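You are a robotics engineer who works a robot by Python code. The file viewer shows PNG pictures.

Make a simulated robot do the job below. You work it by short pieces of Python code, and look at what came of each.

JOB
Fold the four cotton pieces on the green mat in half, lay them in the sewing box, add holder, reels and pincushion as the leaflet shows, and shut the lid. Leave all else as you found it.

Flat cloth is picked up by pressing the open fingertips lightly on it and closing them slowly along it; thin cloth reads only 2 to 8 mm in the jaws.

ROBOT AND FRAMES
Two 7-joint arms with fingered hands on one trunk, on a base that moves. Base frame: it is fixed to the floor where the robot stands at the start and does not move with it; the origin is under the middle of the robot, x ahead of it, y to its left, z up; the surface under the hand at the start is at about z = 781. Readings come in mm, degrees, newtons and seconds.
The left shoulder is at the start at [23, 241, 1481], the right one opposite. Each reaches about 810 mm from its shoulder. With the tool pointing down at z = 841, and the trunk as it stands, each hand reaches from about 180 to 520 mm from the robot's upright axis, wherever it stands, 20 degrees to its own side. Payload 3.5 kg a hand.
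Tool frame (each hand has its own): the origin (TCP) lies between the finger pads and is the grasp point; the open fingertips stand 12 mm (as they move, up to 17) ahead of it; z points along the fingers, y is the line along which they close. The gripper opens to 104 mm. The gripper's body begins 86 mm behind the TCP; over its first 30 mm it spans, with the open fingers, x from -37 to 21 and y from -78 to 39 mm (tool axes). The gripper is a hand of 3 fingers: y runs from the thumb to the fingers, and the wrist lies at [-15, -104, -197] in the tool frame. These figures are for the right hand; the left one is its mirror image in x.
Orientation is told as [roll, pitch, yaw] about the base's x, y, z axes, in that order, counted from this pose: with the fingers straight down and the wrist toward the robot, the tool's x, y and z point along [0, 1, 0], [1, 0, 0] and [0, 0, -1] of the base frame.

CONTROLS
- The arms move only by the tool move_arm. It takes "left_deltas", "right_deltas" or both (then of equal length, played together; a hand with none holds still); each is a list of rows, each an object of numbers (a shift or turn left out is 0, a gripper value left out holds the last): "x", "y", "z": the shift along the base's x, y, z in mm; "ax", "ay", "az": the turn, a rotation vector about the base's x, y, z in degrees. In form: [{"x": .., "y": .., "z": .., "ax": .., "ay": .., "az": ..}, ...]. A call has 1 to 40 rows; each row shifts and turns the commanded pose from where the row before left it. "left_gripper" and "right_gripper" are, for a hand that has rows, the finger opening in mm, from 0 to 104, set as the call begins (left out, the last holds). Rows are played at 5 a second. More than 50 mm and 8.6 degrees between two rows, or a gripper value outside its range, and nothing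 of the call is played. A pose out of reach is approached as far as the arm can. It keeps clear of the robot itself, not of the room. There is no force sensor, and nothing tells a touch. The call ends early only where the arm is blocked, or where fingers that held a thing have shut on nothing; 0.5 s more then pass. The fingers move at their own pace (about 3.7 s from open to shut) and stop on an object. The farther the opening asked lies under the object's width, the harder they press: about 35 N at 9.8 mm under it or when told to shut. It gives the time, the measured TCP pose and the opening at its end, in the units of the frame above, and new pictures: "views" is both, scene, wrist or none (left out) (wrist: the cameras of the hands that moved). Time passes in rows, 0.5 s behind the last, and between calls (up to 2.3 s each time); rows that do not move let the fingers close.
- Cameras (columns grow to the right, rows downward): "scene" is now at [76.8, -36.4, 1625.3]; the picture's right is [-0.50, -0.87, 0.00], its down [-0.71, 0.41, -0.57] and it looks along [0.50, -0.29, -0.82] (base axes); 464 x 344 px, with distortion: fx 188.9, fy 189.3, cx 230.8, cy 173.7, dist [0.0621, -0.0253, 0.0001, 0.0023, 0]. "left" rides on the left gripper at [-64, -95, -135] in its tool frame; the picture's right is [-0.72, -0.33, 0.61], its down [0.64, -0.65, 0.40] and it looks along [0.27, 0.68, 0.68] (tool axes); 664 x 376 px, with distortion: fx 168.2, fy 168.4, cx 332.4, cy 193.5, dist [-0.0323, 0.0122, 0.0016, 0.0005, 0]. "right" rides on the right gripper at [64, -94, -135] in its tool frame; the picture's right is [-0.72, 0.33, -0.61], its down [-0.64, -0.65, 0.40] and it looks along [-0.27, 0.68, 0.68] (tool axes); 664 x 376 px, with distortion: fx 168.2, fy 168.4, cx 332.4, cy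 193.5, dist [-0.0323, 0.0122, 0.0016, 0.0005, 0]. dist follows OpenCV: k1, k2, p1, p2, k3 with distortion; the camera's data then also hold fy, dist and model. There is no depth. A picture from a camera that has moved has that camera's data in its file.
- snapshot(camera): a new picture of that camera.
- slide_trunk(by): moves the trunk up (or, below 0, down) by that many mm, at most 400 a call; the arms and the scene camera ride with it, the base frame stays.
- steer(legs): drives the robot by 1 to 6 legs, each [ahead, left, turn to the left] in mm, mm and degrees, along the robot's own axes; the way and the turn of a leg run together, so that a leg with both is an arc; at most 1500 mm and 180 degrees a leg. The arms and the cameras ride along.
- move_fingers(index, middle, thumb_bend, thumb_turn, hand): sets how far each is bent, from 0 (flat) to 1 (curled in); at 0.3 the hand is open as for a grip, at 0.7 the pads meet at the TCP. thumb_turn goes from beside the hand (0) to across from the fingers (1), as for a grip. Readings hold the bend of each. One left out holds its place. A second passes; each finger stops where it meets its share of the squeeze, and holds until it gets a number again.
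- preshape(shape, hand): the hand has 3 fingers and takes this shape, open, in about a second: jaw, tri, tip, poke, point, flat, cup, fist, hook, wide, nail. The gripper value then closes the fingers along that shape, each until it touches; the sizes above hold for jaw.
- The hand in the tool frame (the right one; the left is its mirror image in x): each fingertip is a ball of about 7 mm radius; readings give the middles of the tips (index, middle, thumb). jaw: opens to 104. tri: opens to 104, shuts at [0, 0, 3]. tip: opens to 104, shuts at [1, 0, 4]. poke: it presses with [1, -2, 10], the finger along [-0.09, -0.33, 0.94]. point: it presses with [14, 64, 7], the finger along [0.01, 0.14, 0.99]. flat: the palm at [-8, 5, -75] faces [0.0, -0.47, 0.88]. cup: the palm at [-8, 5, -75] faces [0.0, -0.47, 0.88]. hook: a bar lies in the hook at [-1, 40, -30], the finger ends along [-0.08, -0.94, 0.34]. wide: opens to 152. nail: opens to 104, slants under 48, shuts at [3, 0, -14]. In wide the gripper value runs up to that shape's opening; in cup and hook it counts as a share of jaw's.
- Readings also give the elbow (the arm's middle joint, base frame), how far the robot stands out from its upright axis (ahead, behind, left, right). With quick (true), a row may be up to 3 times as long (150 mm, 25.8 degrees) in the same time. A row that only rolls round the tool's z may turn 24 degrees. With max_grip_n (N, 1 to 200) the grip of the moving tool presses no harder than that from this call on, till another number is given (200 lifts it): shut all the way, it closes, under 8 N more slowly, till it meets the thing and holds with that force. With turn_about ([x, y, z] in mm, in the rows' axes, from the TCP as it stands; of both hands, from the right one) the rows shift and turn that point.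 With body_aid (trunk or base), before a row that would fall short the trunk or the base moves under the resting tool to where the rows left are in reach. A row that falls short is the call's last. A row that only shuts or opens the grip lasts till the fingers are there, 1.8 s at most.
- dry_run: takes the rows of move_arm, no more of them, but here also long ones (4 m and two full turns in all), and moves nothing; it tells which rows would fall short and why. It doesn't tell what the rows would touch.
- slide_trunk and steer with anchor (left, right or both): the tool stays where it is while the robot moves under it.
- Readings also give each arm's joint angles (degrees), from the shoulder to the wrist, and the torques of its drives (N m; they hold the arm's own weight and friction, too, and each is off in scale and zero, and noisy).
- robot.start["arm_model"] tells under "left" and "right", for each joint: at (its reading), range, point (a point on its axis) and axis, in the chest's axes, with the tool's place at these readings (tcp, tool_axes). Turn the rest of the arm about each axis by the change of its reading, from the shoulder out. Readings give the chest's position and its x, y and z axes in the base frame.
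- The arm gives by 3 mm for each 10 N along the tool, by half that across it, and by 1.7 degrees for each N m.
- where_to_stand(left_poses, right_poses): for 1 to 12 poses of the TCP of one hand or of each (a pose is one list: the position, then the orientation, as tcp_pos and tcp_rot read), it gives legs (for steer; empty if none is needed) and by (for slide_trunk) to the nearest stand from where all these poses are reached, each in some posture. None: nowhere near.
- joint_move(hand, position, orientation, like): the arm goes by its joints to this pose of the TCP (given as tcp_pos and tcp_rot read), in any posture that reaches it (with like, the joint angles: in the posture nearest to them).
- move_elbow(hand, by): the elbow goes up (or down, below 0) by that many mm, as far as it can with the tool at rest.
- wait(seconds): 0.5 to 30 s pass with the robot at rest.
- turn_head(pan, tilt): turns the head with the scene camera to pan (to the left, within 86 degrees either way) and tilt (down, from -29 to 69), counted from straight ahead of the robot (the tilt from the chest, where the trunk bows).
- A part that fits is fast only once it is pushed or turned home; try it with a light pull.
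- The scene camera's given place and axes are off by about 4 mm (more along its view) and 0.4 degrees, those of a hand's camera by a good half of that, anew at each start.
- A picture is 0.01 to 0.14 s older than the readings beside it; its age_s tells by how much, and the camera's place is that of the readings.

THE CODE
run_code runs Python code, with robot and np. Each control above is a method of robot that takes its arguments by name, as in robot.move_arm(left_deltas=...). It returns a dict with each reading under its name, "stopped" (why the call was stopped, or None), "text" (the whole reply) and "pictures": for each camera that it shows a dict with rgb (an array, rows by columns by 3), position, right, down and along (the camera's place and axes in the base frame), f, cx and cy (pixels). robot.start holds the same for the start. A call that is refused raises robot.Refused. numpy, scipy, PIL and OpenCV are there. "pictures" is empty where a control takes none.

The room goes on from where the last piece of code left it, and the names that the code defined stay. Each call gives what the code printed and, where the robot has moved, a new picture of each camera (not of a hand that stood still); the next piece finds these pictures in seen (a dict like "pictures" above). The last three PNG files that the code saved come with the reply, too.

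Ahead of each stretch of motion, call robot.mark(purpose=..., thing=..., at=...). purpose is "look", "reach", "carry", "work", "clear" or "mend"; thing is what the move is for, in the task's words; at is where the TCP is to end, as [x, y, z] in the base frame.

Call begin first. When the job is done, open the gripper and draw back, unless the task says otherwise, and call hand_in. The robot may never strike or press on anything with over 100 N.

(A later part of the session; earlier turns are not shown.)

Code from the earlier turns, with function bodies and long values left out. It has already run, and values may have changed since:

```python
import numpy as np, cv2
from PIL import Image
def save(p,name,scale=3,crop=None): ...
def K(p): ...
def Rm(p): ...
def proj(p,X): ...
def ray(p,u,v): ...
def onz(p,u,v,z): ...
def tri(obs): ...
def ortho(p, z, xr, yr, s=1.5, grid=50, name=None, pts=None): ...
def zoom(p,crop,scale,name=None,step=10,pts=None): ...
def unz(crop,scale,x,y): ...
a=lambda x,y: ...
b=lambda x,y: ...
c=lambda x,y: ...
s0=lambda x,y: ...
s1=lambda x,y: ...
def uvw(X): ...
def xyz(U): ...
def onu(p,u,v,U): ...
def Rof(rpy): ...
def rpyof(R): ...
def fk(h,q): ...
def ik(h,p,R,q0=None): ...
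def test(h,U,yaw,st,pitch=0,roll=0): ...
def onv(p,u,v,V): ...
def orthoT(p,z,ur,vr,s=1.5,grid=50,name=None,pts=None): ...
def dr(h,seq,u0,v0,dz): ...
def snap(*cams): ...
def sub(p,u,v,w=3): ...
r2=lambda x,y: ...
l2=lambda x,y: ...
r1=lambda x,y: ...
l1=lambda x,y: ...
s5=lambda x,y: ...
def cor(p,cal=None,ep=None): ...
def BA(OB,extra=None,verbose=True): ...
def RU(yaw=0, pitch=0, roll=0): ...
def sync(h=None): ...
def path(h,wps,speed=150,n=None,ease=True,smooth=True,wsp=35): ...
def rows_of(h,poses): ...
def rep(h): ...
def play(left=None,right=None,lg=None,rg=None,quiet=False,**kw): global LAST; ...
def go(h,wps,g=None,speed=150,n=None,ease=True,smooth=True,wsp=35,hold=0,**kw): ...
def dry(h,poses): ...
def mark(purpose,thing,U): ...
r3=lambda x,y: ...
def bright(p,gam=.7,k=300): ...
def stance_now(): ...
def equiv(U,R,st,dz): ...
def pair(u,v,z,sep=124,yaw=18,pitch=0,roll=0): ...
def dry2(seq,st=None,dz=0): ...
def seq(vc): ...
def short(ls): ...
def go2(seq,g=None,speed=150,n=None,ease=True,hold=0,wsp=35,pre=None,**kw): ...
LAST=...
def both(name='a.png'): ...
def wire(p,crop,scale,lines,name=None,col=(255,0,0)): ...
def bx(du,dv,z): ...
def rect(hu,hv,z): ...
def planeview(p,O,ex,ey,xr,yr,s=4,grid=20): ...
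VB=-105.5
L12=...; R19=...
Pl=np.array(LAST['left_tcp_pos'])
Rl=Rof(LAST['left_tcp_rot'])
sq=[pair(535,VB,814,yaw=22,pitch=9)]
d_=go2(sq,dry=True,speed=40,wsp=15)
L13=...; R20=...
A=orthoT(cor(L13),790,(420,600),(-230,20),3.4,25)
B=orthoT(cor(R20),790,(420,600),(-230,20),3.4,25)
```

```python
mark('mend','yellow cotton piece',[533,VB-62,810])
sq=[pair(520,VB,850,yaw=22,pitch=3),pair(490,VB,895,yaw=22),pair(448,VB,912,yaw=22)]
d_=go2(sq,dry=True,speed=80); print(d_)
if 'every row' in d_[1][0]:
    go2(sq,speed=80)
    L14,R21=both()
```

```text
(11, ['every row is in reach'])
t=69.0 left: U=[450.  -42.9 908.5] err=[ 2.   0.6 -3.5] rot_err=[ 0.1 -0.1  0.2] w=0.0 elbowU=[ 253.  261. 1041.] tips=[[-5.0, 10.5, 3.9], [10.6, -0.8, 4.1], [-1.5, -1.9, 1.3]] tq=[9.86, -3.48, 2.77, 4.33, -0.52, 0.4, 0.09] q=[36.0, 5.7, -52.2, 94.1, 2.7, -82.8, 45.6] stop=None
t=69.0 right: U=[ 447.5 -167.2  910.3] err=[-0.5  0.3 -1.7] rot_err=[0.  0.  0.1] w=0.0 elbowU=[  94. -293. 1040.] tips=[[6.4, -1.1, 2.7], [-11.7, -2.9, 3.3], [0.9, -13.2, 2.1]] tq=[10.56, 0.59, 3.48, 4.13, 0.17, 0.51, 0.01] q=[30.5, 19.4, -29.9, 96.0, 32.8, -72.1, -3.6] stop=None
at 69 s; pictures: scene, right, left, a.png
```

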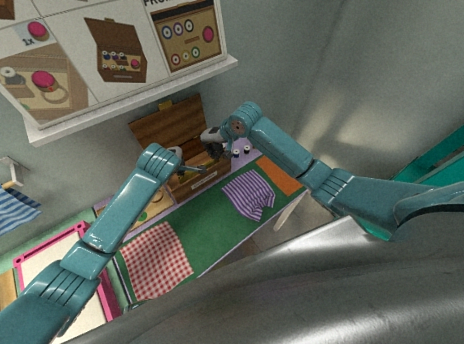

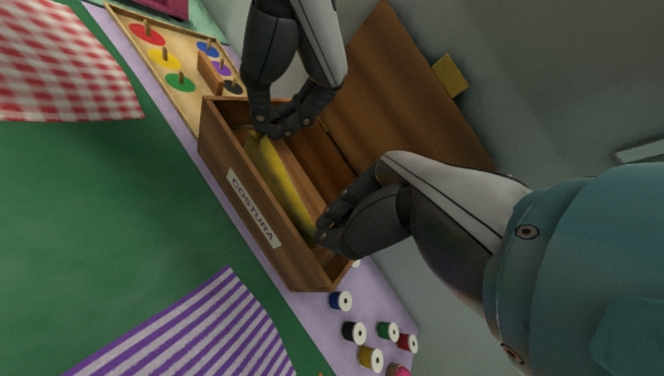

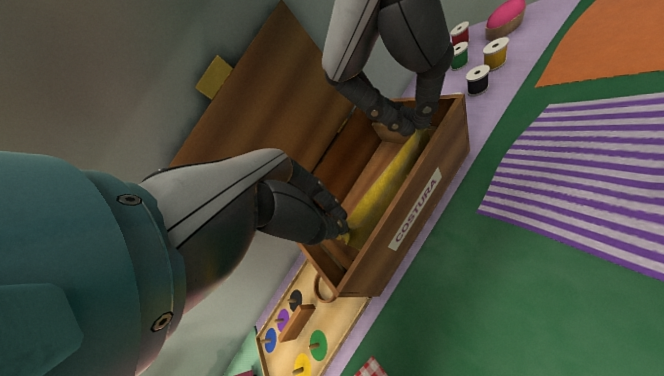

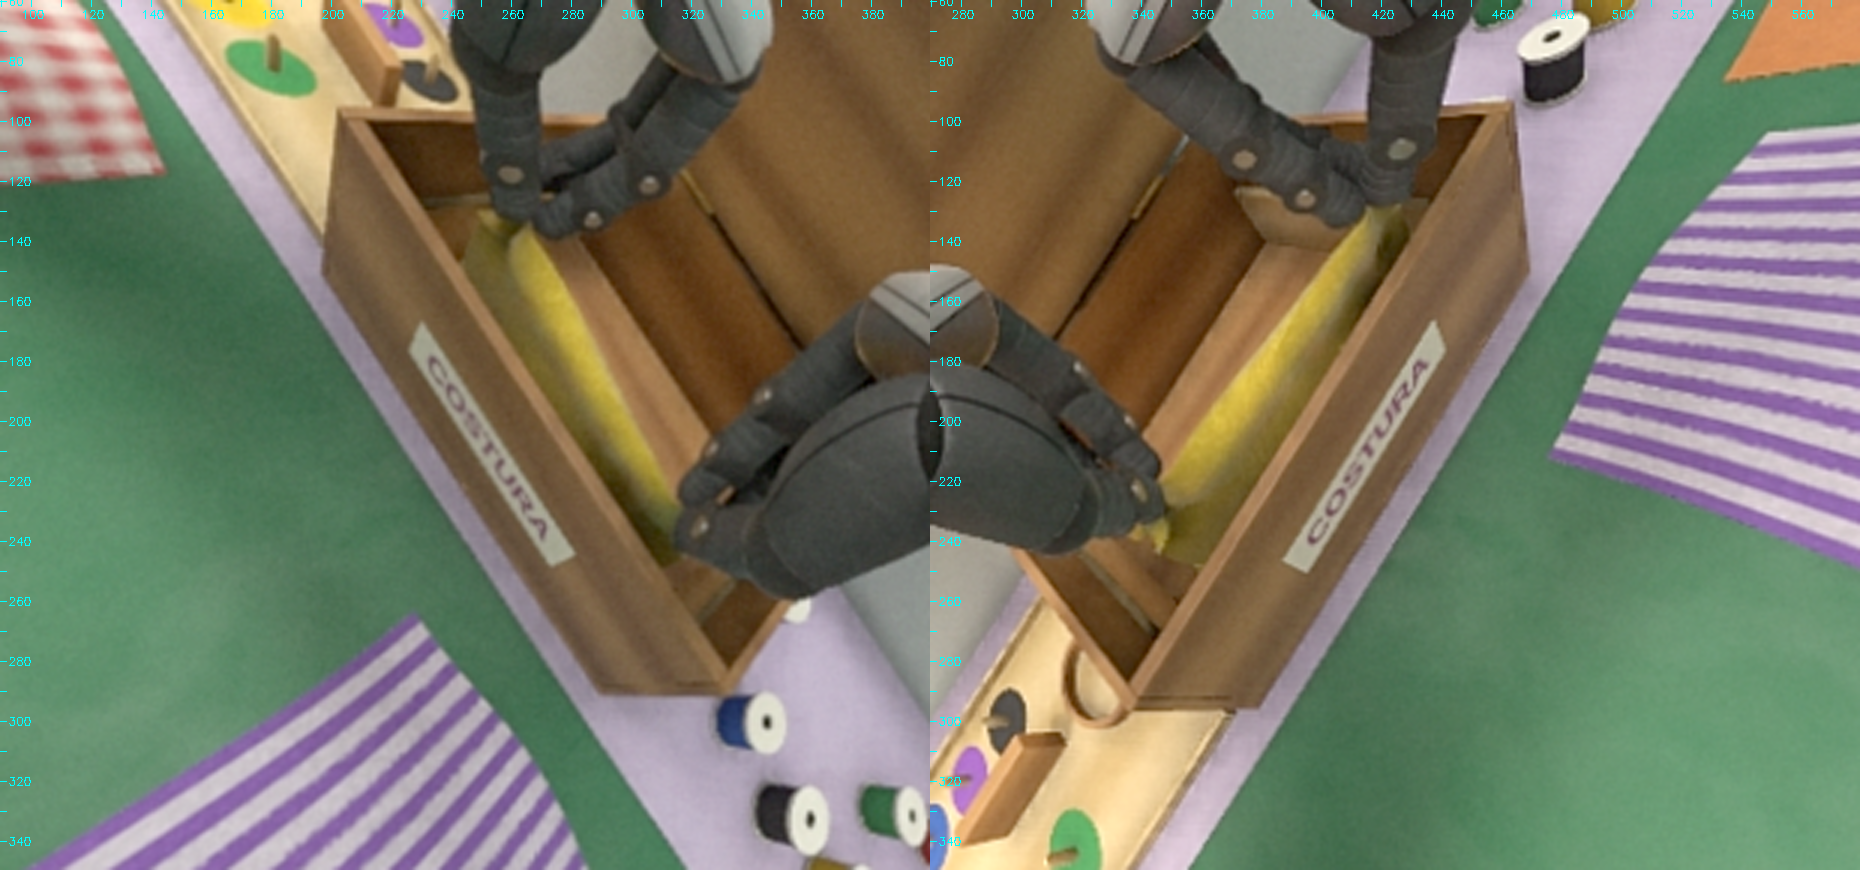

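```python
sq=[pair(462,VB,886,yaw=22),pair(500,VB,852,yaw=22),pair(530,VB,812,yaw=22,pitch=5)]
d_=go2(sq,dry=True,speed=80); print(d_)
if 'every row' in d_[1][0]:
    go2(sq,speed=80)
    L15,R22=both()
    A=orthoT(cor(L15),790,(420,600),(-230,20),3.4,25); B=orthoT(cor(R22),790,(420,600),(-230,20),3.4,25)
    Image.fromarray(np.hstack([A,B])).save('b.png')
```

```text
(11, ['every row is in reach'])
t=72.2 left: U=[532.4 -42.7 809.7] err=[ 2.4  0.8 -2.3] rot_err=[0.1 0.1 0.2] w=0.0 elbowU=[ 262.  230. 1053.] tips=[[-5.0, 10.5, 3.9], [10.6, -0.8, 4.1], [-1.5, -1.9, 1.3]] tq=[10.53, -2.9, 2.35, 4.93, -0.37, 0.37, 0.03] q=[39.7, 0.5, -51.9, 59.6, -2.1, -52.6, 45.6] stop=None
t=72.2 right: U=[ 529.9 -166.6  810.6] err=[-0.1  0.9 -1.4] rot_err=[-0.2  0.1  0.2] w=0.0 elbowU=[ 150. -245. 1056.] tips=[[6.4, -1.1, 2.7], [-11.7, -2.9, 3.3], [0.9, -13.2, 2.1]] tq=[12.7, -1.34, 2.64, 4.51, 0.25, 0.66, 0.0] q=[39.2, 8.0, -32.6, 55.4, 36.0, -43.4, -21.0] stop=None
at 72 s; pictures: scene, right, left, a.png, b.png
```

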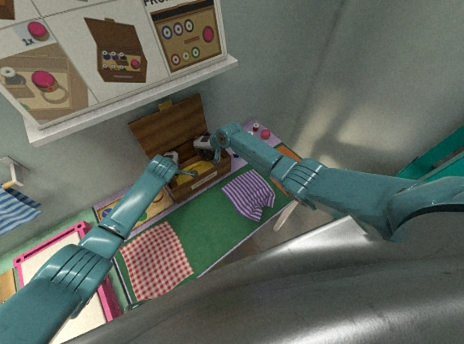

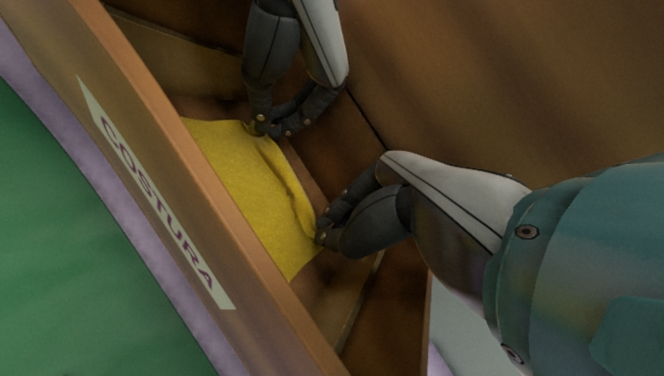

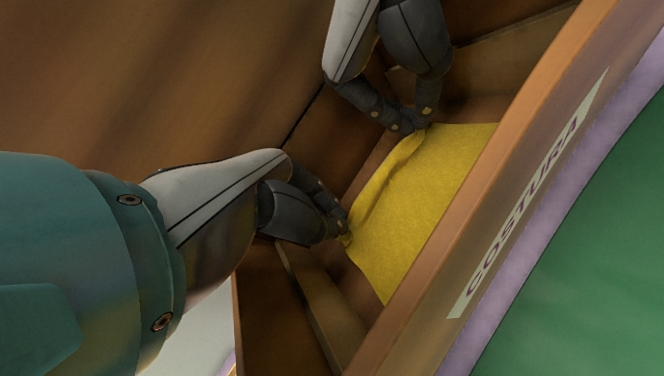

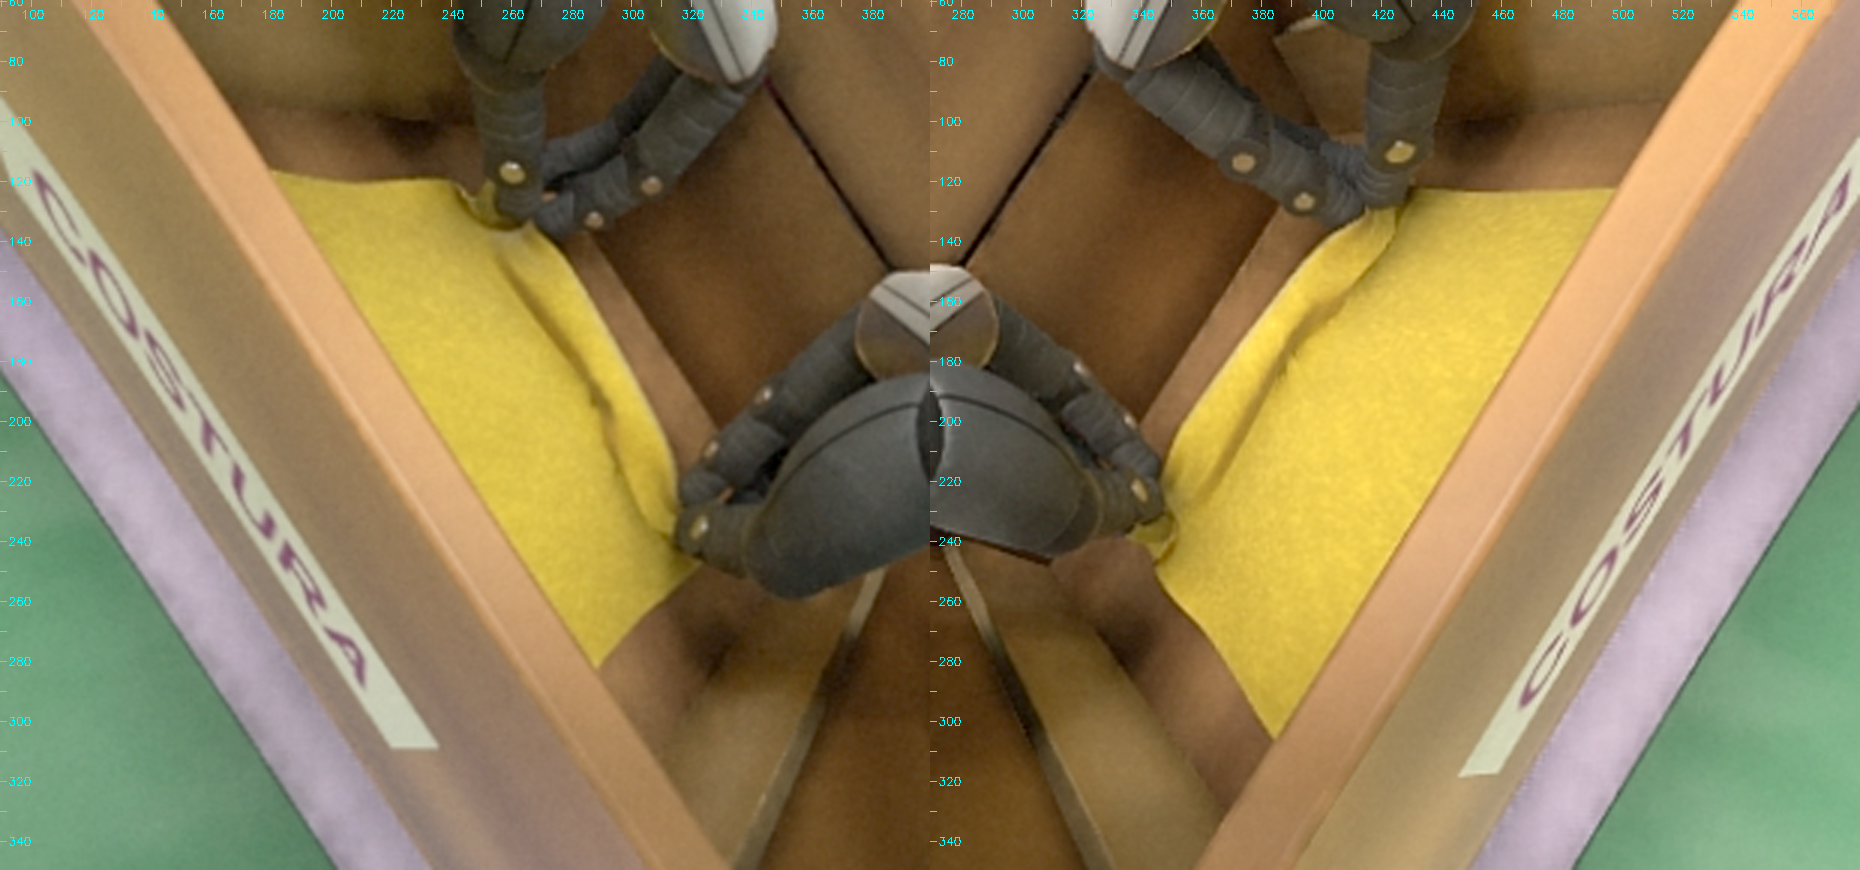

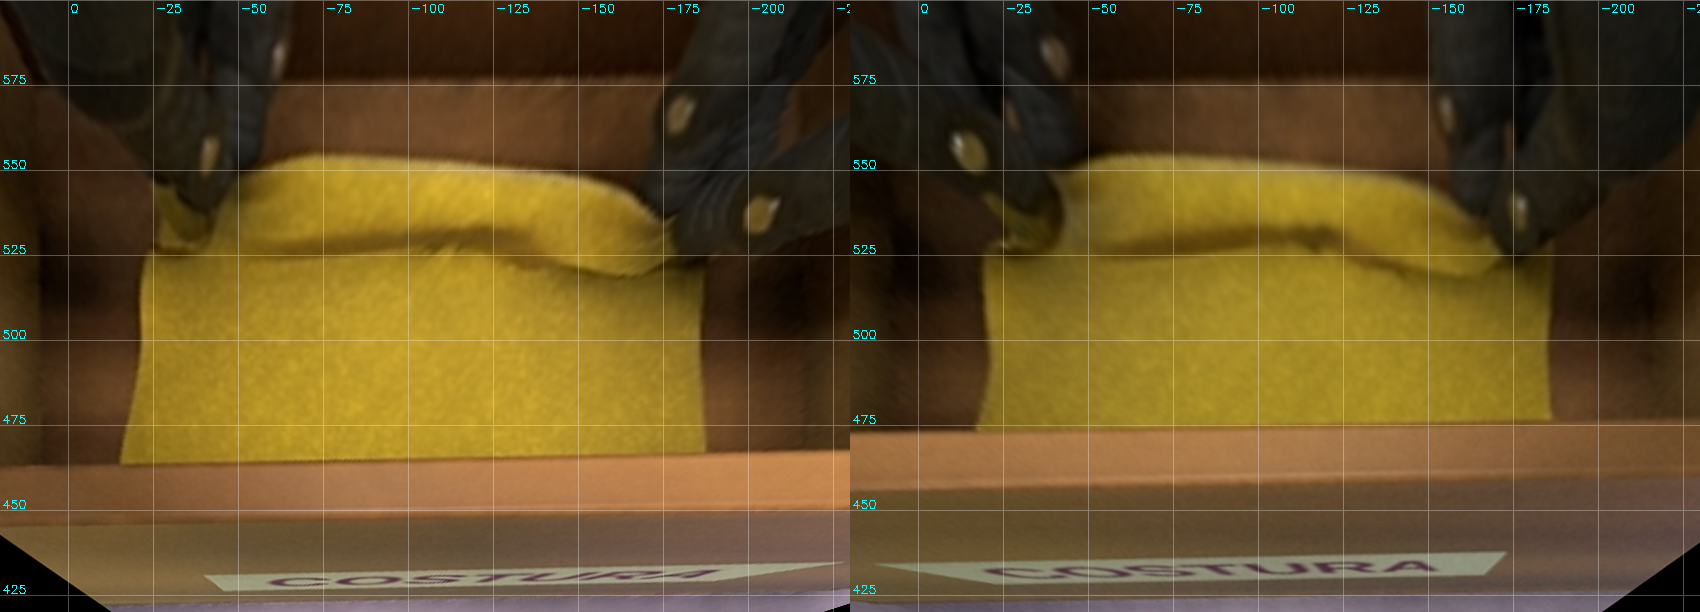

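```python
mark('clear','yellow cotton piece',[490,VB-62,915])
go2([pair(521,VB,816,yaw=22,pitch=5)],n=4,g=20,hold=1)
go2([pair(512,VB,860,yaw=22,pitch=2),pair(490,VB,915,yaw=22)],speed=110)
L16,R23=both()
A=orthoT(cor(L16),792,(420,600),(-230,20),3.4,25); B=orthoT(cor(R23),792,(420,600),(-230,20),3.4,25)
Image.fromarray(np.hstack([A,B])).save('b.png')
```

```text
t=73.7 left: U=[523.  -42.9 813.7] err=[ 2.   0.6 -2.3] rot_err=[0.  0.  0.2] w=20.7 elbowU=[ 261.  238. 1050.] tips=[[-5.5, 16.5, 3.8], [10.9, 19.8, 3.8], [-0.3, -18.2, 3.0]] tq=[10.31, -2.3, 3.11, 4.68, -0.42, 0.3, 0.0] q=[39.1, 2.0, -53.8, 63.4, -2.0, -54.9, 47.4] stop=None
t=73.7 right: U=[ 520.9 -166.7  814.8] err=[-0.1  0.8 -1.2] rot_err=[-0.2  0.1  0.2] w=19.2 elbowU=[ 139. -250. 1050.] tips=[[6.3, 17.2, 4.6], [-11.0, 16.2, 4.3], [-0.1, -18.4, 2.5]] tq=[12.45, -0.8, 2.74, 4.47, 0.24, 0.6, 0.04] q=[37.2, 9.4, -32.4, 60.2, 34.7, -45.3, -19.0] stop=None
t=75.3 left: U=[492.1 -42.9 911.7] err=[ 2.1  0.6 -3.3] rot_err=[ 0.1 -0.3  0.1] w=20.2 elbowU=[ 272.  252. 1056.] tips=[[-5.5, 16.5, 3.8], [10.7, 17.8, 4.3], [-0.3, -18.2, 3.0]] tq=[10.85, -3.17, 3.32, 4.25, -0.3, 0.47, 0.0] q=[40.5, 4.9, -49.8, 86.0, 6.0, -78.3, 42.3] stop=None
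t=75.3 right: U=[ 490.  -167.1  913.4] err=[ 0.   0.4 -1.6] rot_err=[0.  0.2 0.1] w=19.2 elbowU=[ 131. -279. 1056.] tips=[[6.3, 17.2, 4.6], [-11.0, 16.2, 4.3], [-0.1, -18.4, 2.5]] tq=[12.29, -0.08, 3.39, 4.9, 0.22, 0.46, 0.04] q=[37.7, 15.2, -30.7, 84.3, 33.8, -69.9, -6.9] stop=None
at 75 s; pictures: scene, right, left, a.png, b.png
```

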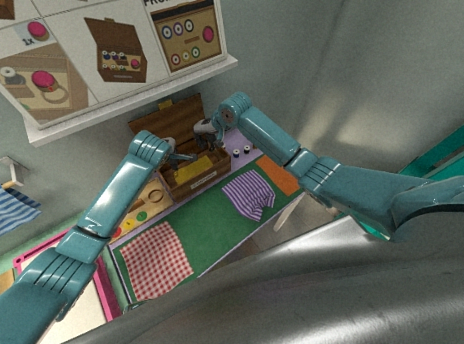

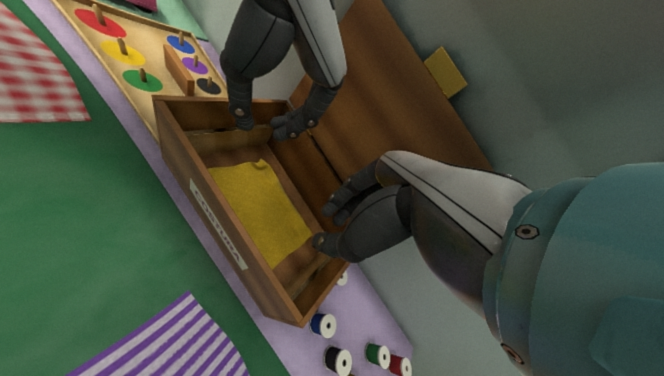

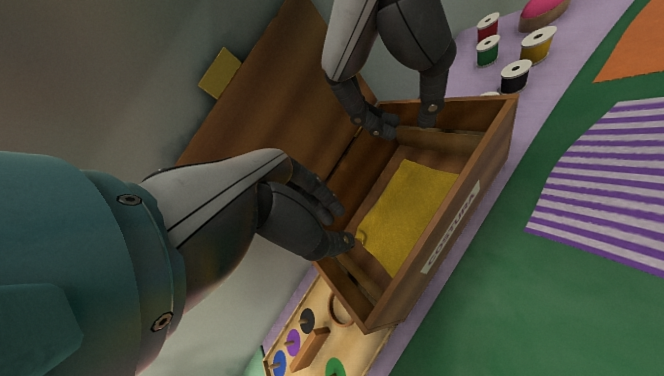

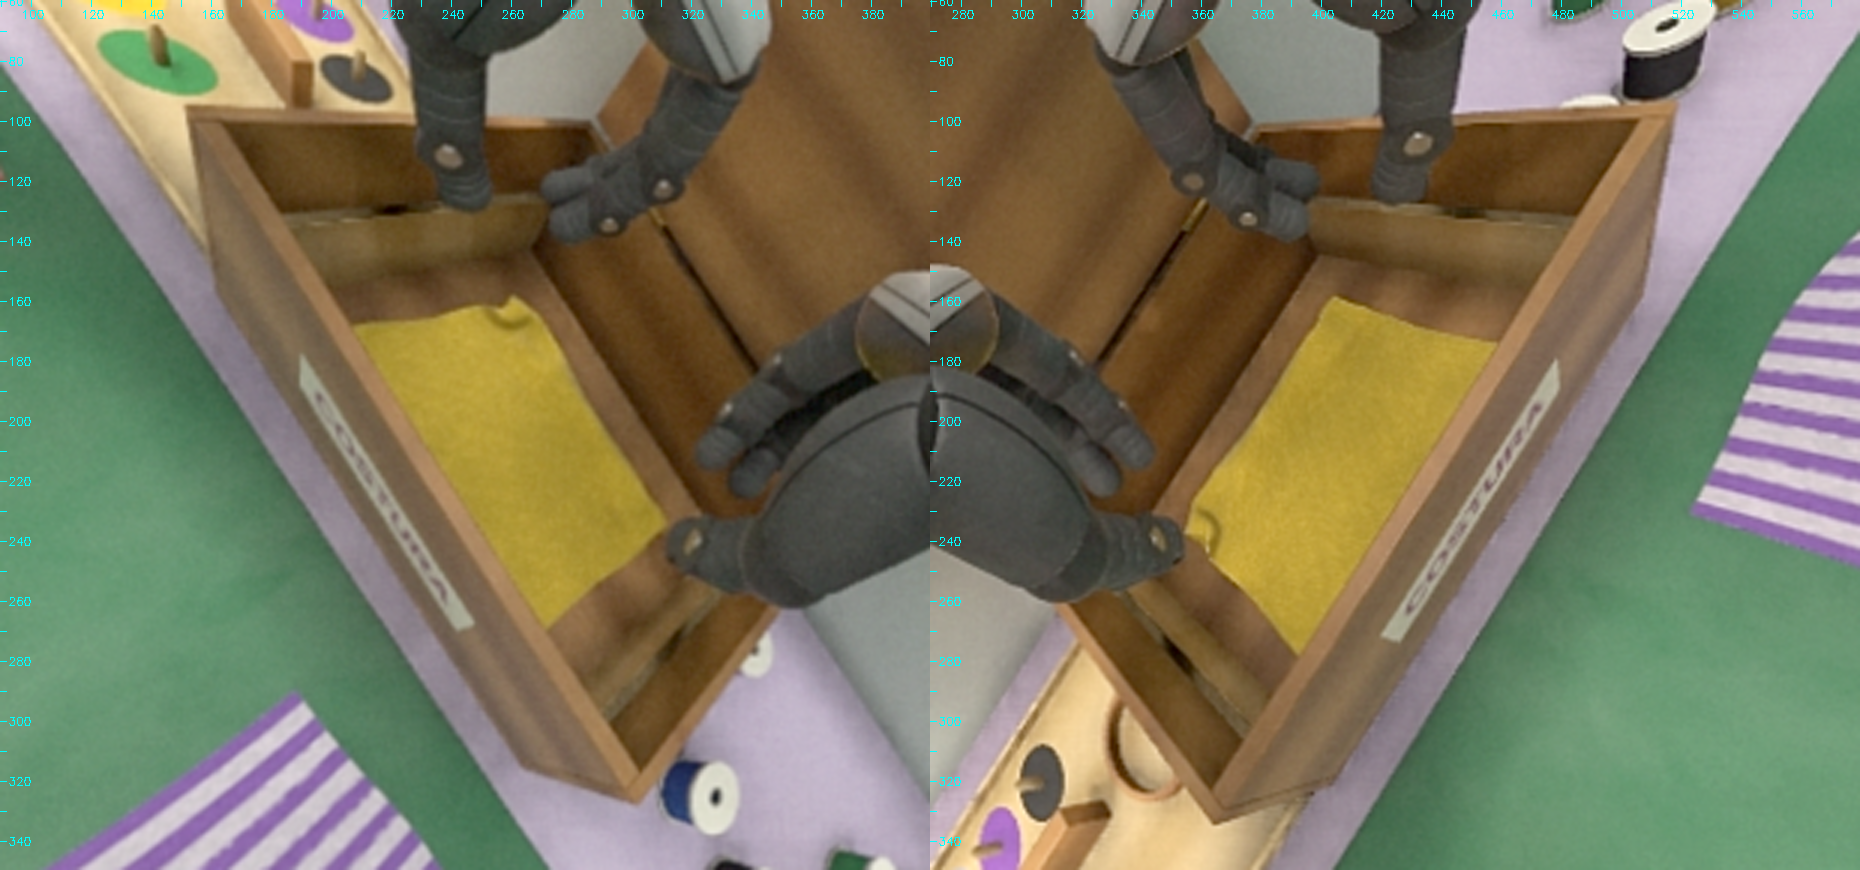

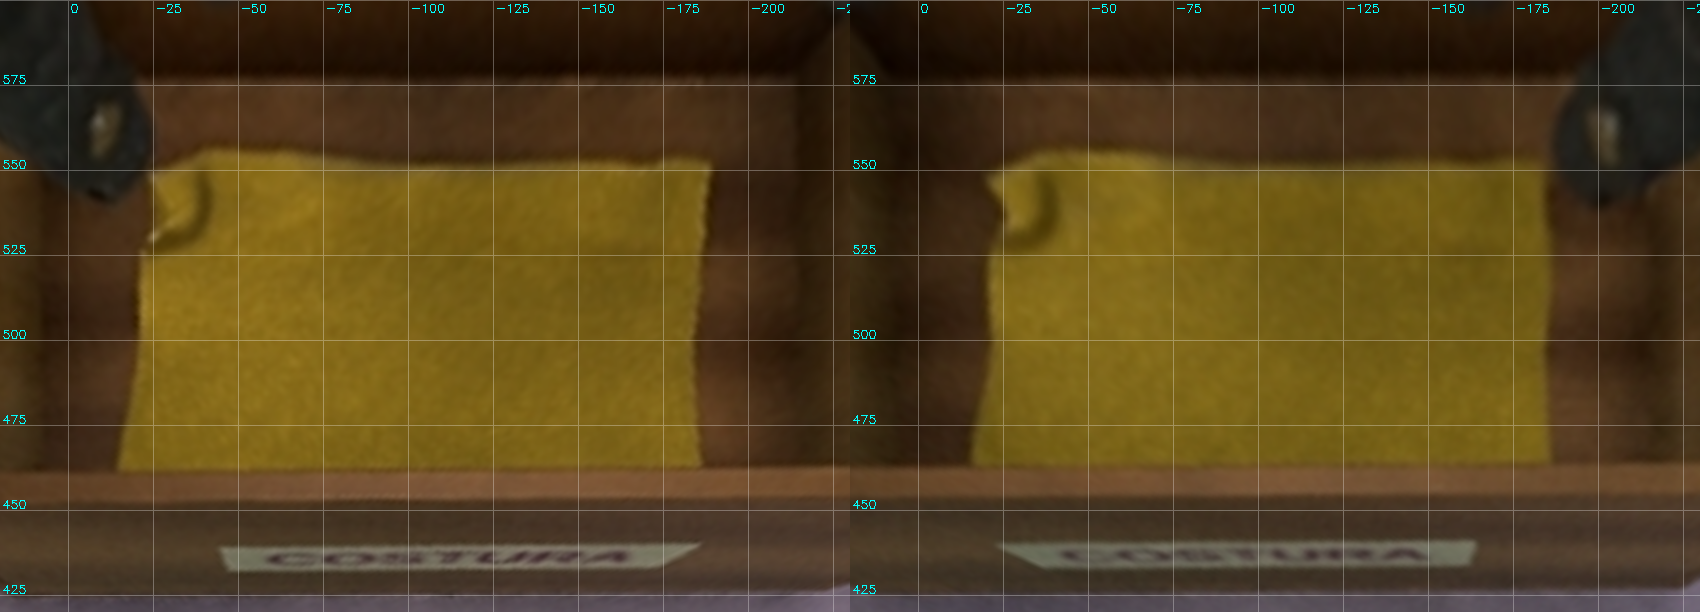

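```python
VC=157.5; UC=295.5
mark('reach','red checked cotton piece',[UC,VC-62,794])
sq=[pair(440,-70,918,yaw=22),pair(350,60,885,yaw=22),pair(UC+3,VC-5,835,yaw=22),pair(UC,VC,808,yaw=22,pitch=.5)]
d_=go2(sq,dry=True,speed=170); print(d_)
full=sq+[pair(UC,VC,793,yaw=22),pair(290,VC,880,yaw=22),pair(285,VC,896,yaw=22),pair(310,VC,874,yaw=22),pair(345,VC,840,yaw=22),pair(372,VC,803,yaw=22),pair(360,120,860,yaw=22),pair(370,0,960,yaw=22),pair(420,VB,1005,yaw=22)]
print(dry2(full))
if 'every row' in d_[1][0]:
    go2(sq,speed=170,g=52)
    L17,R24=both()
    A=orthoT(cor(L17),783.5,(170,430),(40,270),3,25); B=orthoT(cor(R24),783.5,(170,430),(40,270),3,25)
    Image.fromarray(np.hstack([A,B])).save('b.png')
```

```text
(14, ['every row is in reach'])
['left hand would fall short: row 7 (row 7: joint 4 at its end (1 is at the shoulder); short by 6.0 mm and 0.0 degrees; another posture of the arm reaches the last pose; with body_aid the robot looks for a place from which the rows are in reach)']
t=78.5 left: U=[297.1 219.9 805.1] err=[ 1.6  0.4 -2.9] rot_err=[0.1 0.3 0.1] w=50.4 elbowU=[ 113.  522. 1090.] tips=[[-6.7, 32.5, 3.6], [11.1, 33.3, 4.8], [0.5, -34.4, 3.1]] tq=[1.72, 4.71, 2.61, 4.56, -0.4, 0.2, 0.02] q=[-8.2, 52.9, -47.1, 126.5, -11.3, -56.4, 64.0] stop=None
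t=78.5 right: U=[295.7  96.  806.9] err=[ 0.2  0.5 -1.1] rot_err=[0.1 0.1 0.1] w=49.7 elbowU=[  23. -172.  991.] tips=[[6.0, 32.3, 3.2], [-11.5, 33.1, 4.2], [0.4, -33.9, 3.7]] tq=[4.06, -5.54, 1.3, 4.98, -0.23, 0.6, 0.07] q=[11.9, 2.2, -63.6, 97.0, -10.8, -65.8, 31.5] stop=None
at 78 s; pictures: scene, right, left, a.png, b.png
```

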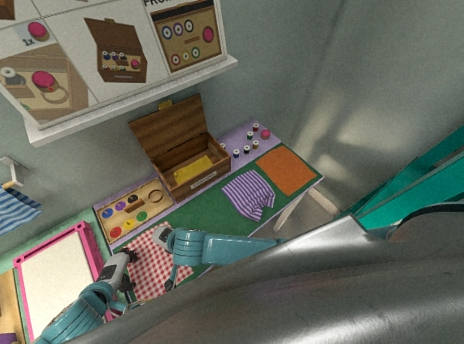

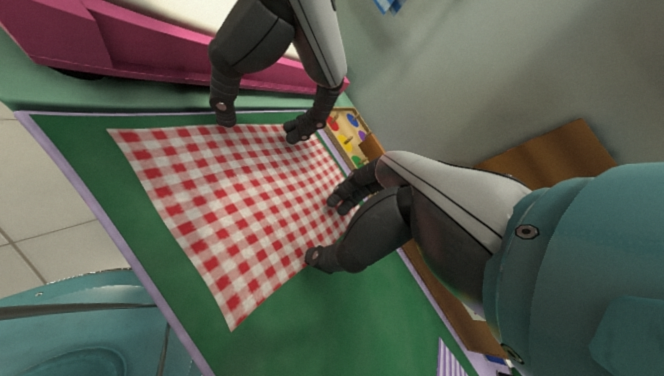

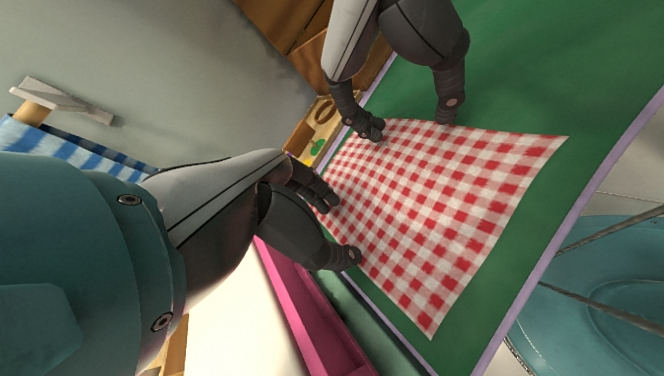

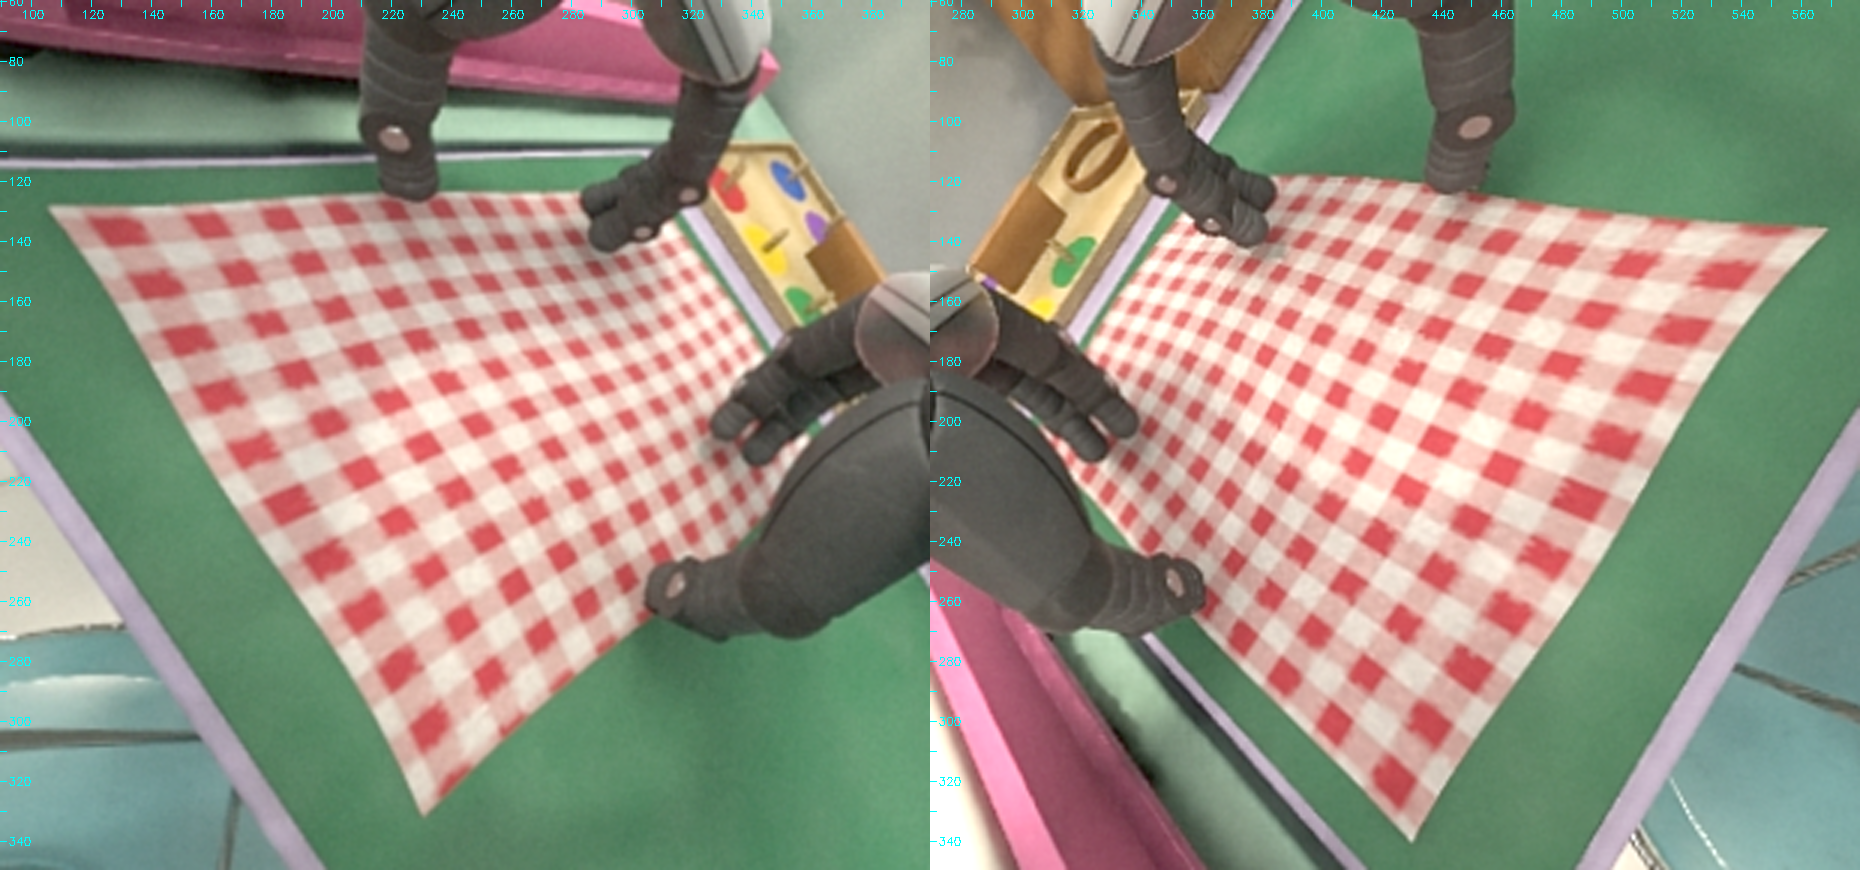

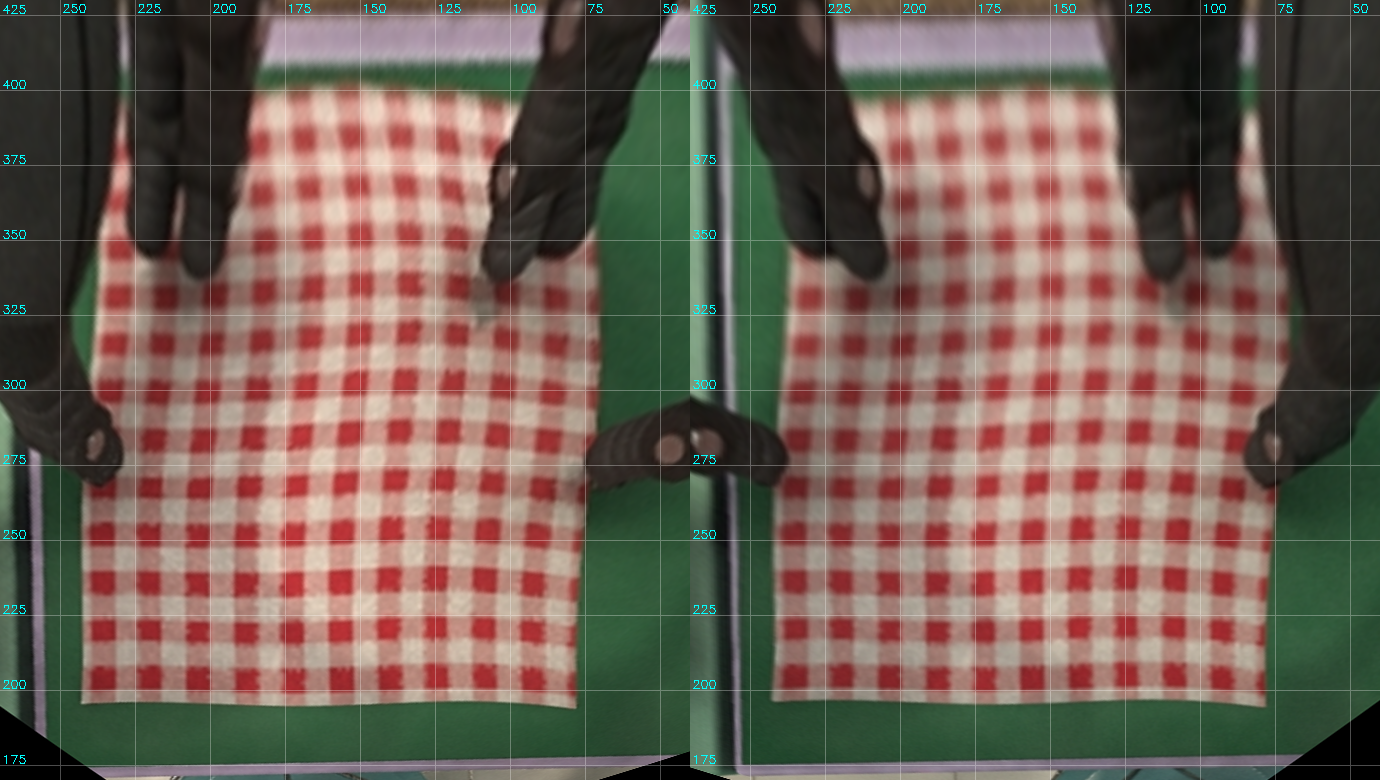

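```python
sync()
VC=157
go2([pair(UC,VC,793.4,yaw=22,pitch=0.5)],n=4)
go2([pair(UC,VC,792.9,yaw=22,pitch=0.5)],n=8,ease=False,g=0,hold=4,max_grip_n=7)
if not LAST['stopped']:
    mark('work','red checked cotton piece',[372,VC-62,803])
    go2([pair(UC,VC,822,yaw=22,pitch=0.5)],n=4)
L18,R25=both()
```

```text
t=79.5 left: U=[295.8 218.9 794.5] err=[ 0.3 -0.1  1.1] rot_err=[-0.2 -0.1  0.1] w=50.7 elbowU=[ 108.  518. 1086.] tips=[[-6.7, 32.5, 3.6], [11.1, 33.3, 4.8], [0.5, -34.4, 3.1]] tq=[0.8, 4.64, 1.92, 3.52, -0.34, 0.23, 0.03] q=[-8.9, 51.7, -47.2, 124.2, -13.2, -54.4, 64.6] stop=None
t=79.5 right: U=[294.9  95.3 794.3] err=[-0.6  0.3  0.9] rot_err=[0.1 0.1 0.1] w=49.9 elbowU=[  21. -171.  990.] tips=[[6.0, 32.3, 3.2], [-11.5, 33.1, 4.2], [0.4, -33.9, 3.7]] tq=[4.45, -5.32, 1.38, 4.39, -0.08, 0.29, -0.02] q=[11.5, 2.3, -63.6, 94.6, -11.2, -63.3, 32.0] stop=None
t=82.8 left: U=[295.6 219.2 793.6] err=[0.1 0.2 0.7] rot_err=[-0.1 -0.1  0.1] w=0.5 elbowU=[ 107.  518. 1086.] tips=[[-6.1, -1.1, 2.9], [10.9, -1.9, 3.0], [-0.1, -14.8, 2.1]] tq=[1.82, 5.01, 2.49, 4.41, -0.42, 0.24, 0.0] q=[-9.0, 51.6, -47.2, 124.1, -13.4, -54.3, 64.8] stop=stopped in row 4 (left hand): the held thing left the tool; the commanded pose is now the measured one
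t=82.8 right: U=[294.9  95.2 794. ] err=[-0.6  0.2  1.1] rot_err=[0.1 0.1 0.1] w=2.3 elbowU=[  21. -171.  990.] tips=[[5.8, -2.5, 2.2], [-10.9, 1.2, 2.9], [0.8, -15.3, 1.9]] tq=[4.05, -4.89, 1.39, 4.56, -0.3, 0.58, 0.09] q=[11.5, 2.3, -63.6, 94.6, -11.2, -63.3, 32.0] stop=stopped in row 4 (left hand): the held thing left the tool; the commanded pose is now the measured one
STOPPED time: 82.8
left_tcp_pos: [219.6, 295.3, 793.6]
left_tcp_rot: [0.1, -0.6, -5.1]
left_width: 0.5
left_shape: jaw
left_bend: [0.72, 0.72, 0.63, 1.0]
left_fingertips: [[-6.1, -1.1, 2.9], [10.9, -1.9, 3.0], [-0.1, -14.8, 2.1]]
left_joint angles: [-9.0, 51.6, -47.2, 124.1, -13.4, -54.3, 64.8]
left_joint torques: [1.82, 5.01, 2.49, 4.41, -0.42, 0.24, 0.0]
left_elbow: [-47.0, 527.0, 1086.0]
right_tcp_pos: [254.8, 176.4, 794.0]
right_tcp_rot: [-0.1, -0.4, 38.9]
right_width: 2.3
right_shape: jaw
right_bend: [0.72, 0.72, 0.63, 1.0]
right_fingertips: [[5.8, -2.5, 2.2], [-10.9, 1.2, 2.9], [0.8, -15.3, 1.9]]
right_joint angles: [11.5, 2.3, -63.6, 94.6, -11.2, -63.3, 32.0]
right_joint torques: [4.05, -4.89, 1.39, 4.56, -0.3, 0.58, 0.09]
right_elbow: [70.0, -158.0, 990.0]
left joints allow a turn about the tool's z of: [60.0, -100.0]
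right joints allow a turn about the tool's z of: [10.0, -130.0]
trunk travel left (down, up): [-384.0, 370.0]
robot x, y, heading: [-38.6, 66.1, 3.0]
stands out: [350.0, 240.0, 540.0, 300.0]
chest position: [-14.3, 64.3, 1289.9]
chest axes: [[0.996, 0.0551, -0.07], [-0.0553, 0.9985, 0.0001], [0.0699, 0.0038, 0.9975]]
head pan, tilt: [-21.9, 57.9]
stopped in row 4 (left hand): the held thing left the tool; the commanded pose is now the measured one
at 83 s; pictures: scene, right, left, a.png
```

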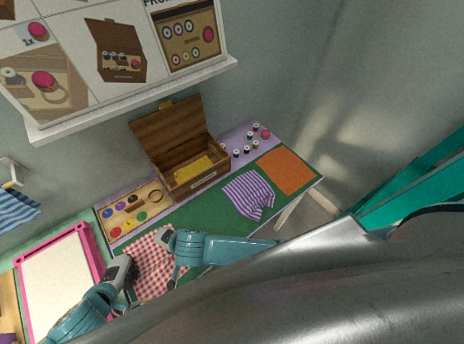

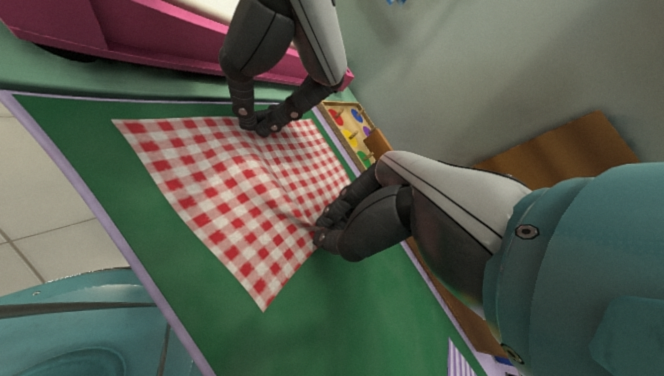

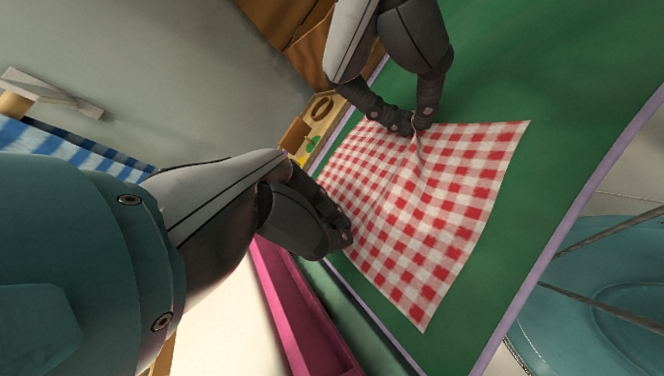

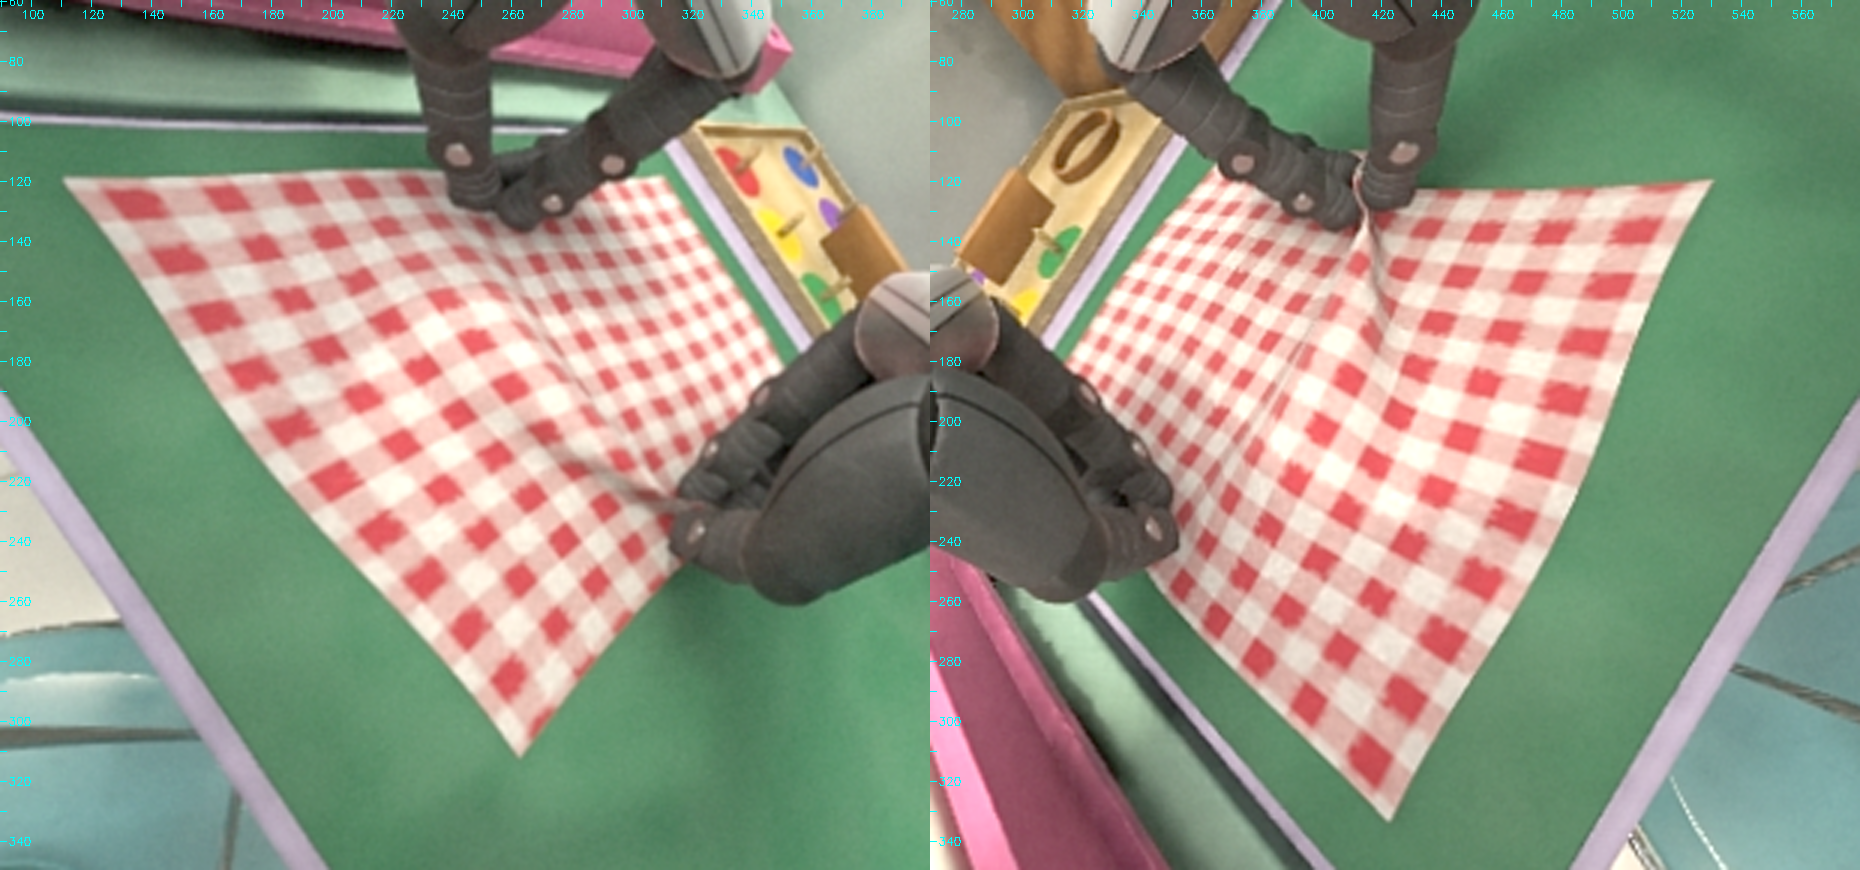

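```python
sync()
mark('work','red checked cotton piece',[372,VC-62,803])
go2([pair(UC,VC,810,yaw=22,pitch=0.5)],n=3)
L18,R25=both()
A=orthoT(cor(L18),783.5,(170,430),(40,270),3,25); B=orthoT(cor(R25),783.5,(170,430),(40,270),3,25)
Image.fromarray(np.hstack([A,B])).save('b.png')
```

```text
t=83.9 left: U=[295.6 218.7 810.1] err=[ 0.1 -0.3  0.1] rot_err=[-0.3 -0.1  0.1] w=0.0 elbowU=[ 111.  522. 1091.] tips=[[-4.9, 0.7, 4.1], [10.7, 2.5, 3.9], [0.6, -9.1, 4.3]] tq=[1.22, 5.4, 2.48, 4.63, -0.52, 0.17, 0.08] q=[-9.0, 53.0, -46.5, 127.7, -11.9, -56.7, 64.1] stop=None
t=83.9 right: U=[295.9  95.1 809.9] err=[ 0.4  0.1 -0.1] rot_err=[0.1 0.1 0.1] w=2.3 elbowU=[  23. -172.  991.] tips=[[5.8, -2.5, 2.2], [-10.9, 1.2, 2.9], [0.8, -15.3, 1.9]] tq=[4.71, -5.82, 1.44, 5.1, -0.21, 0.53, 0.03] q=[11.8, 2.2, -63.3, 97.6, -10.6, -66.4, 31.0] stop=None
at 84 s; pictures: scene, right, left, a.png, b.png
```

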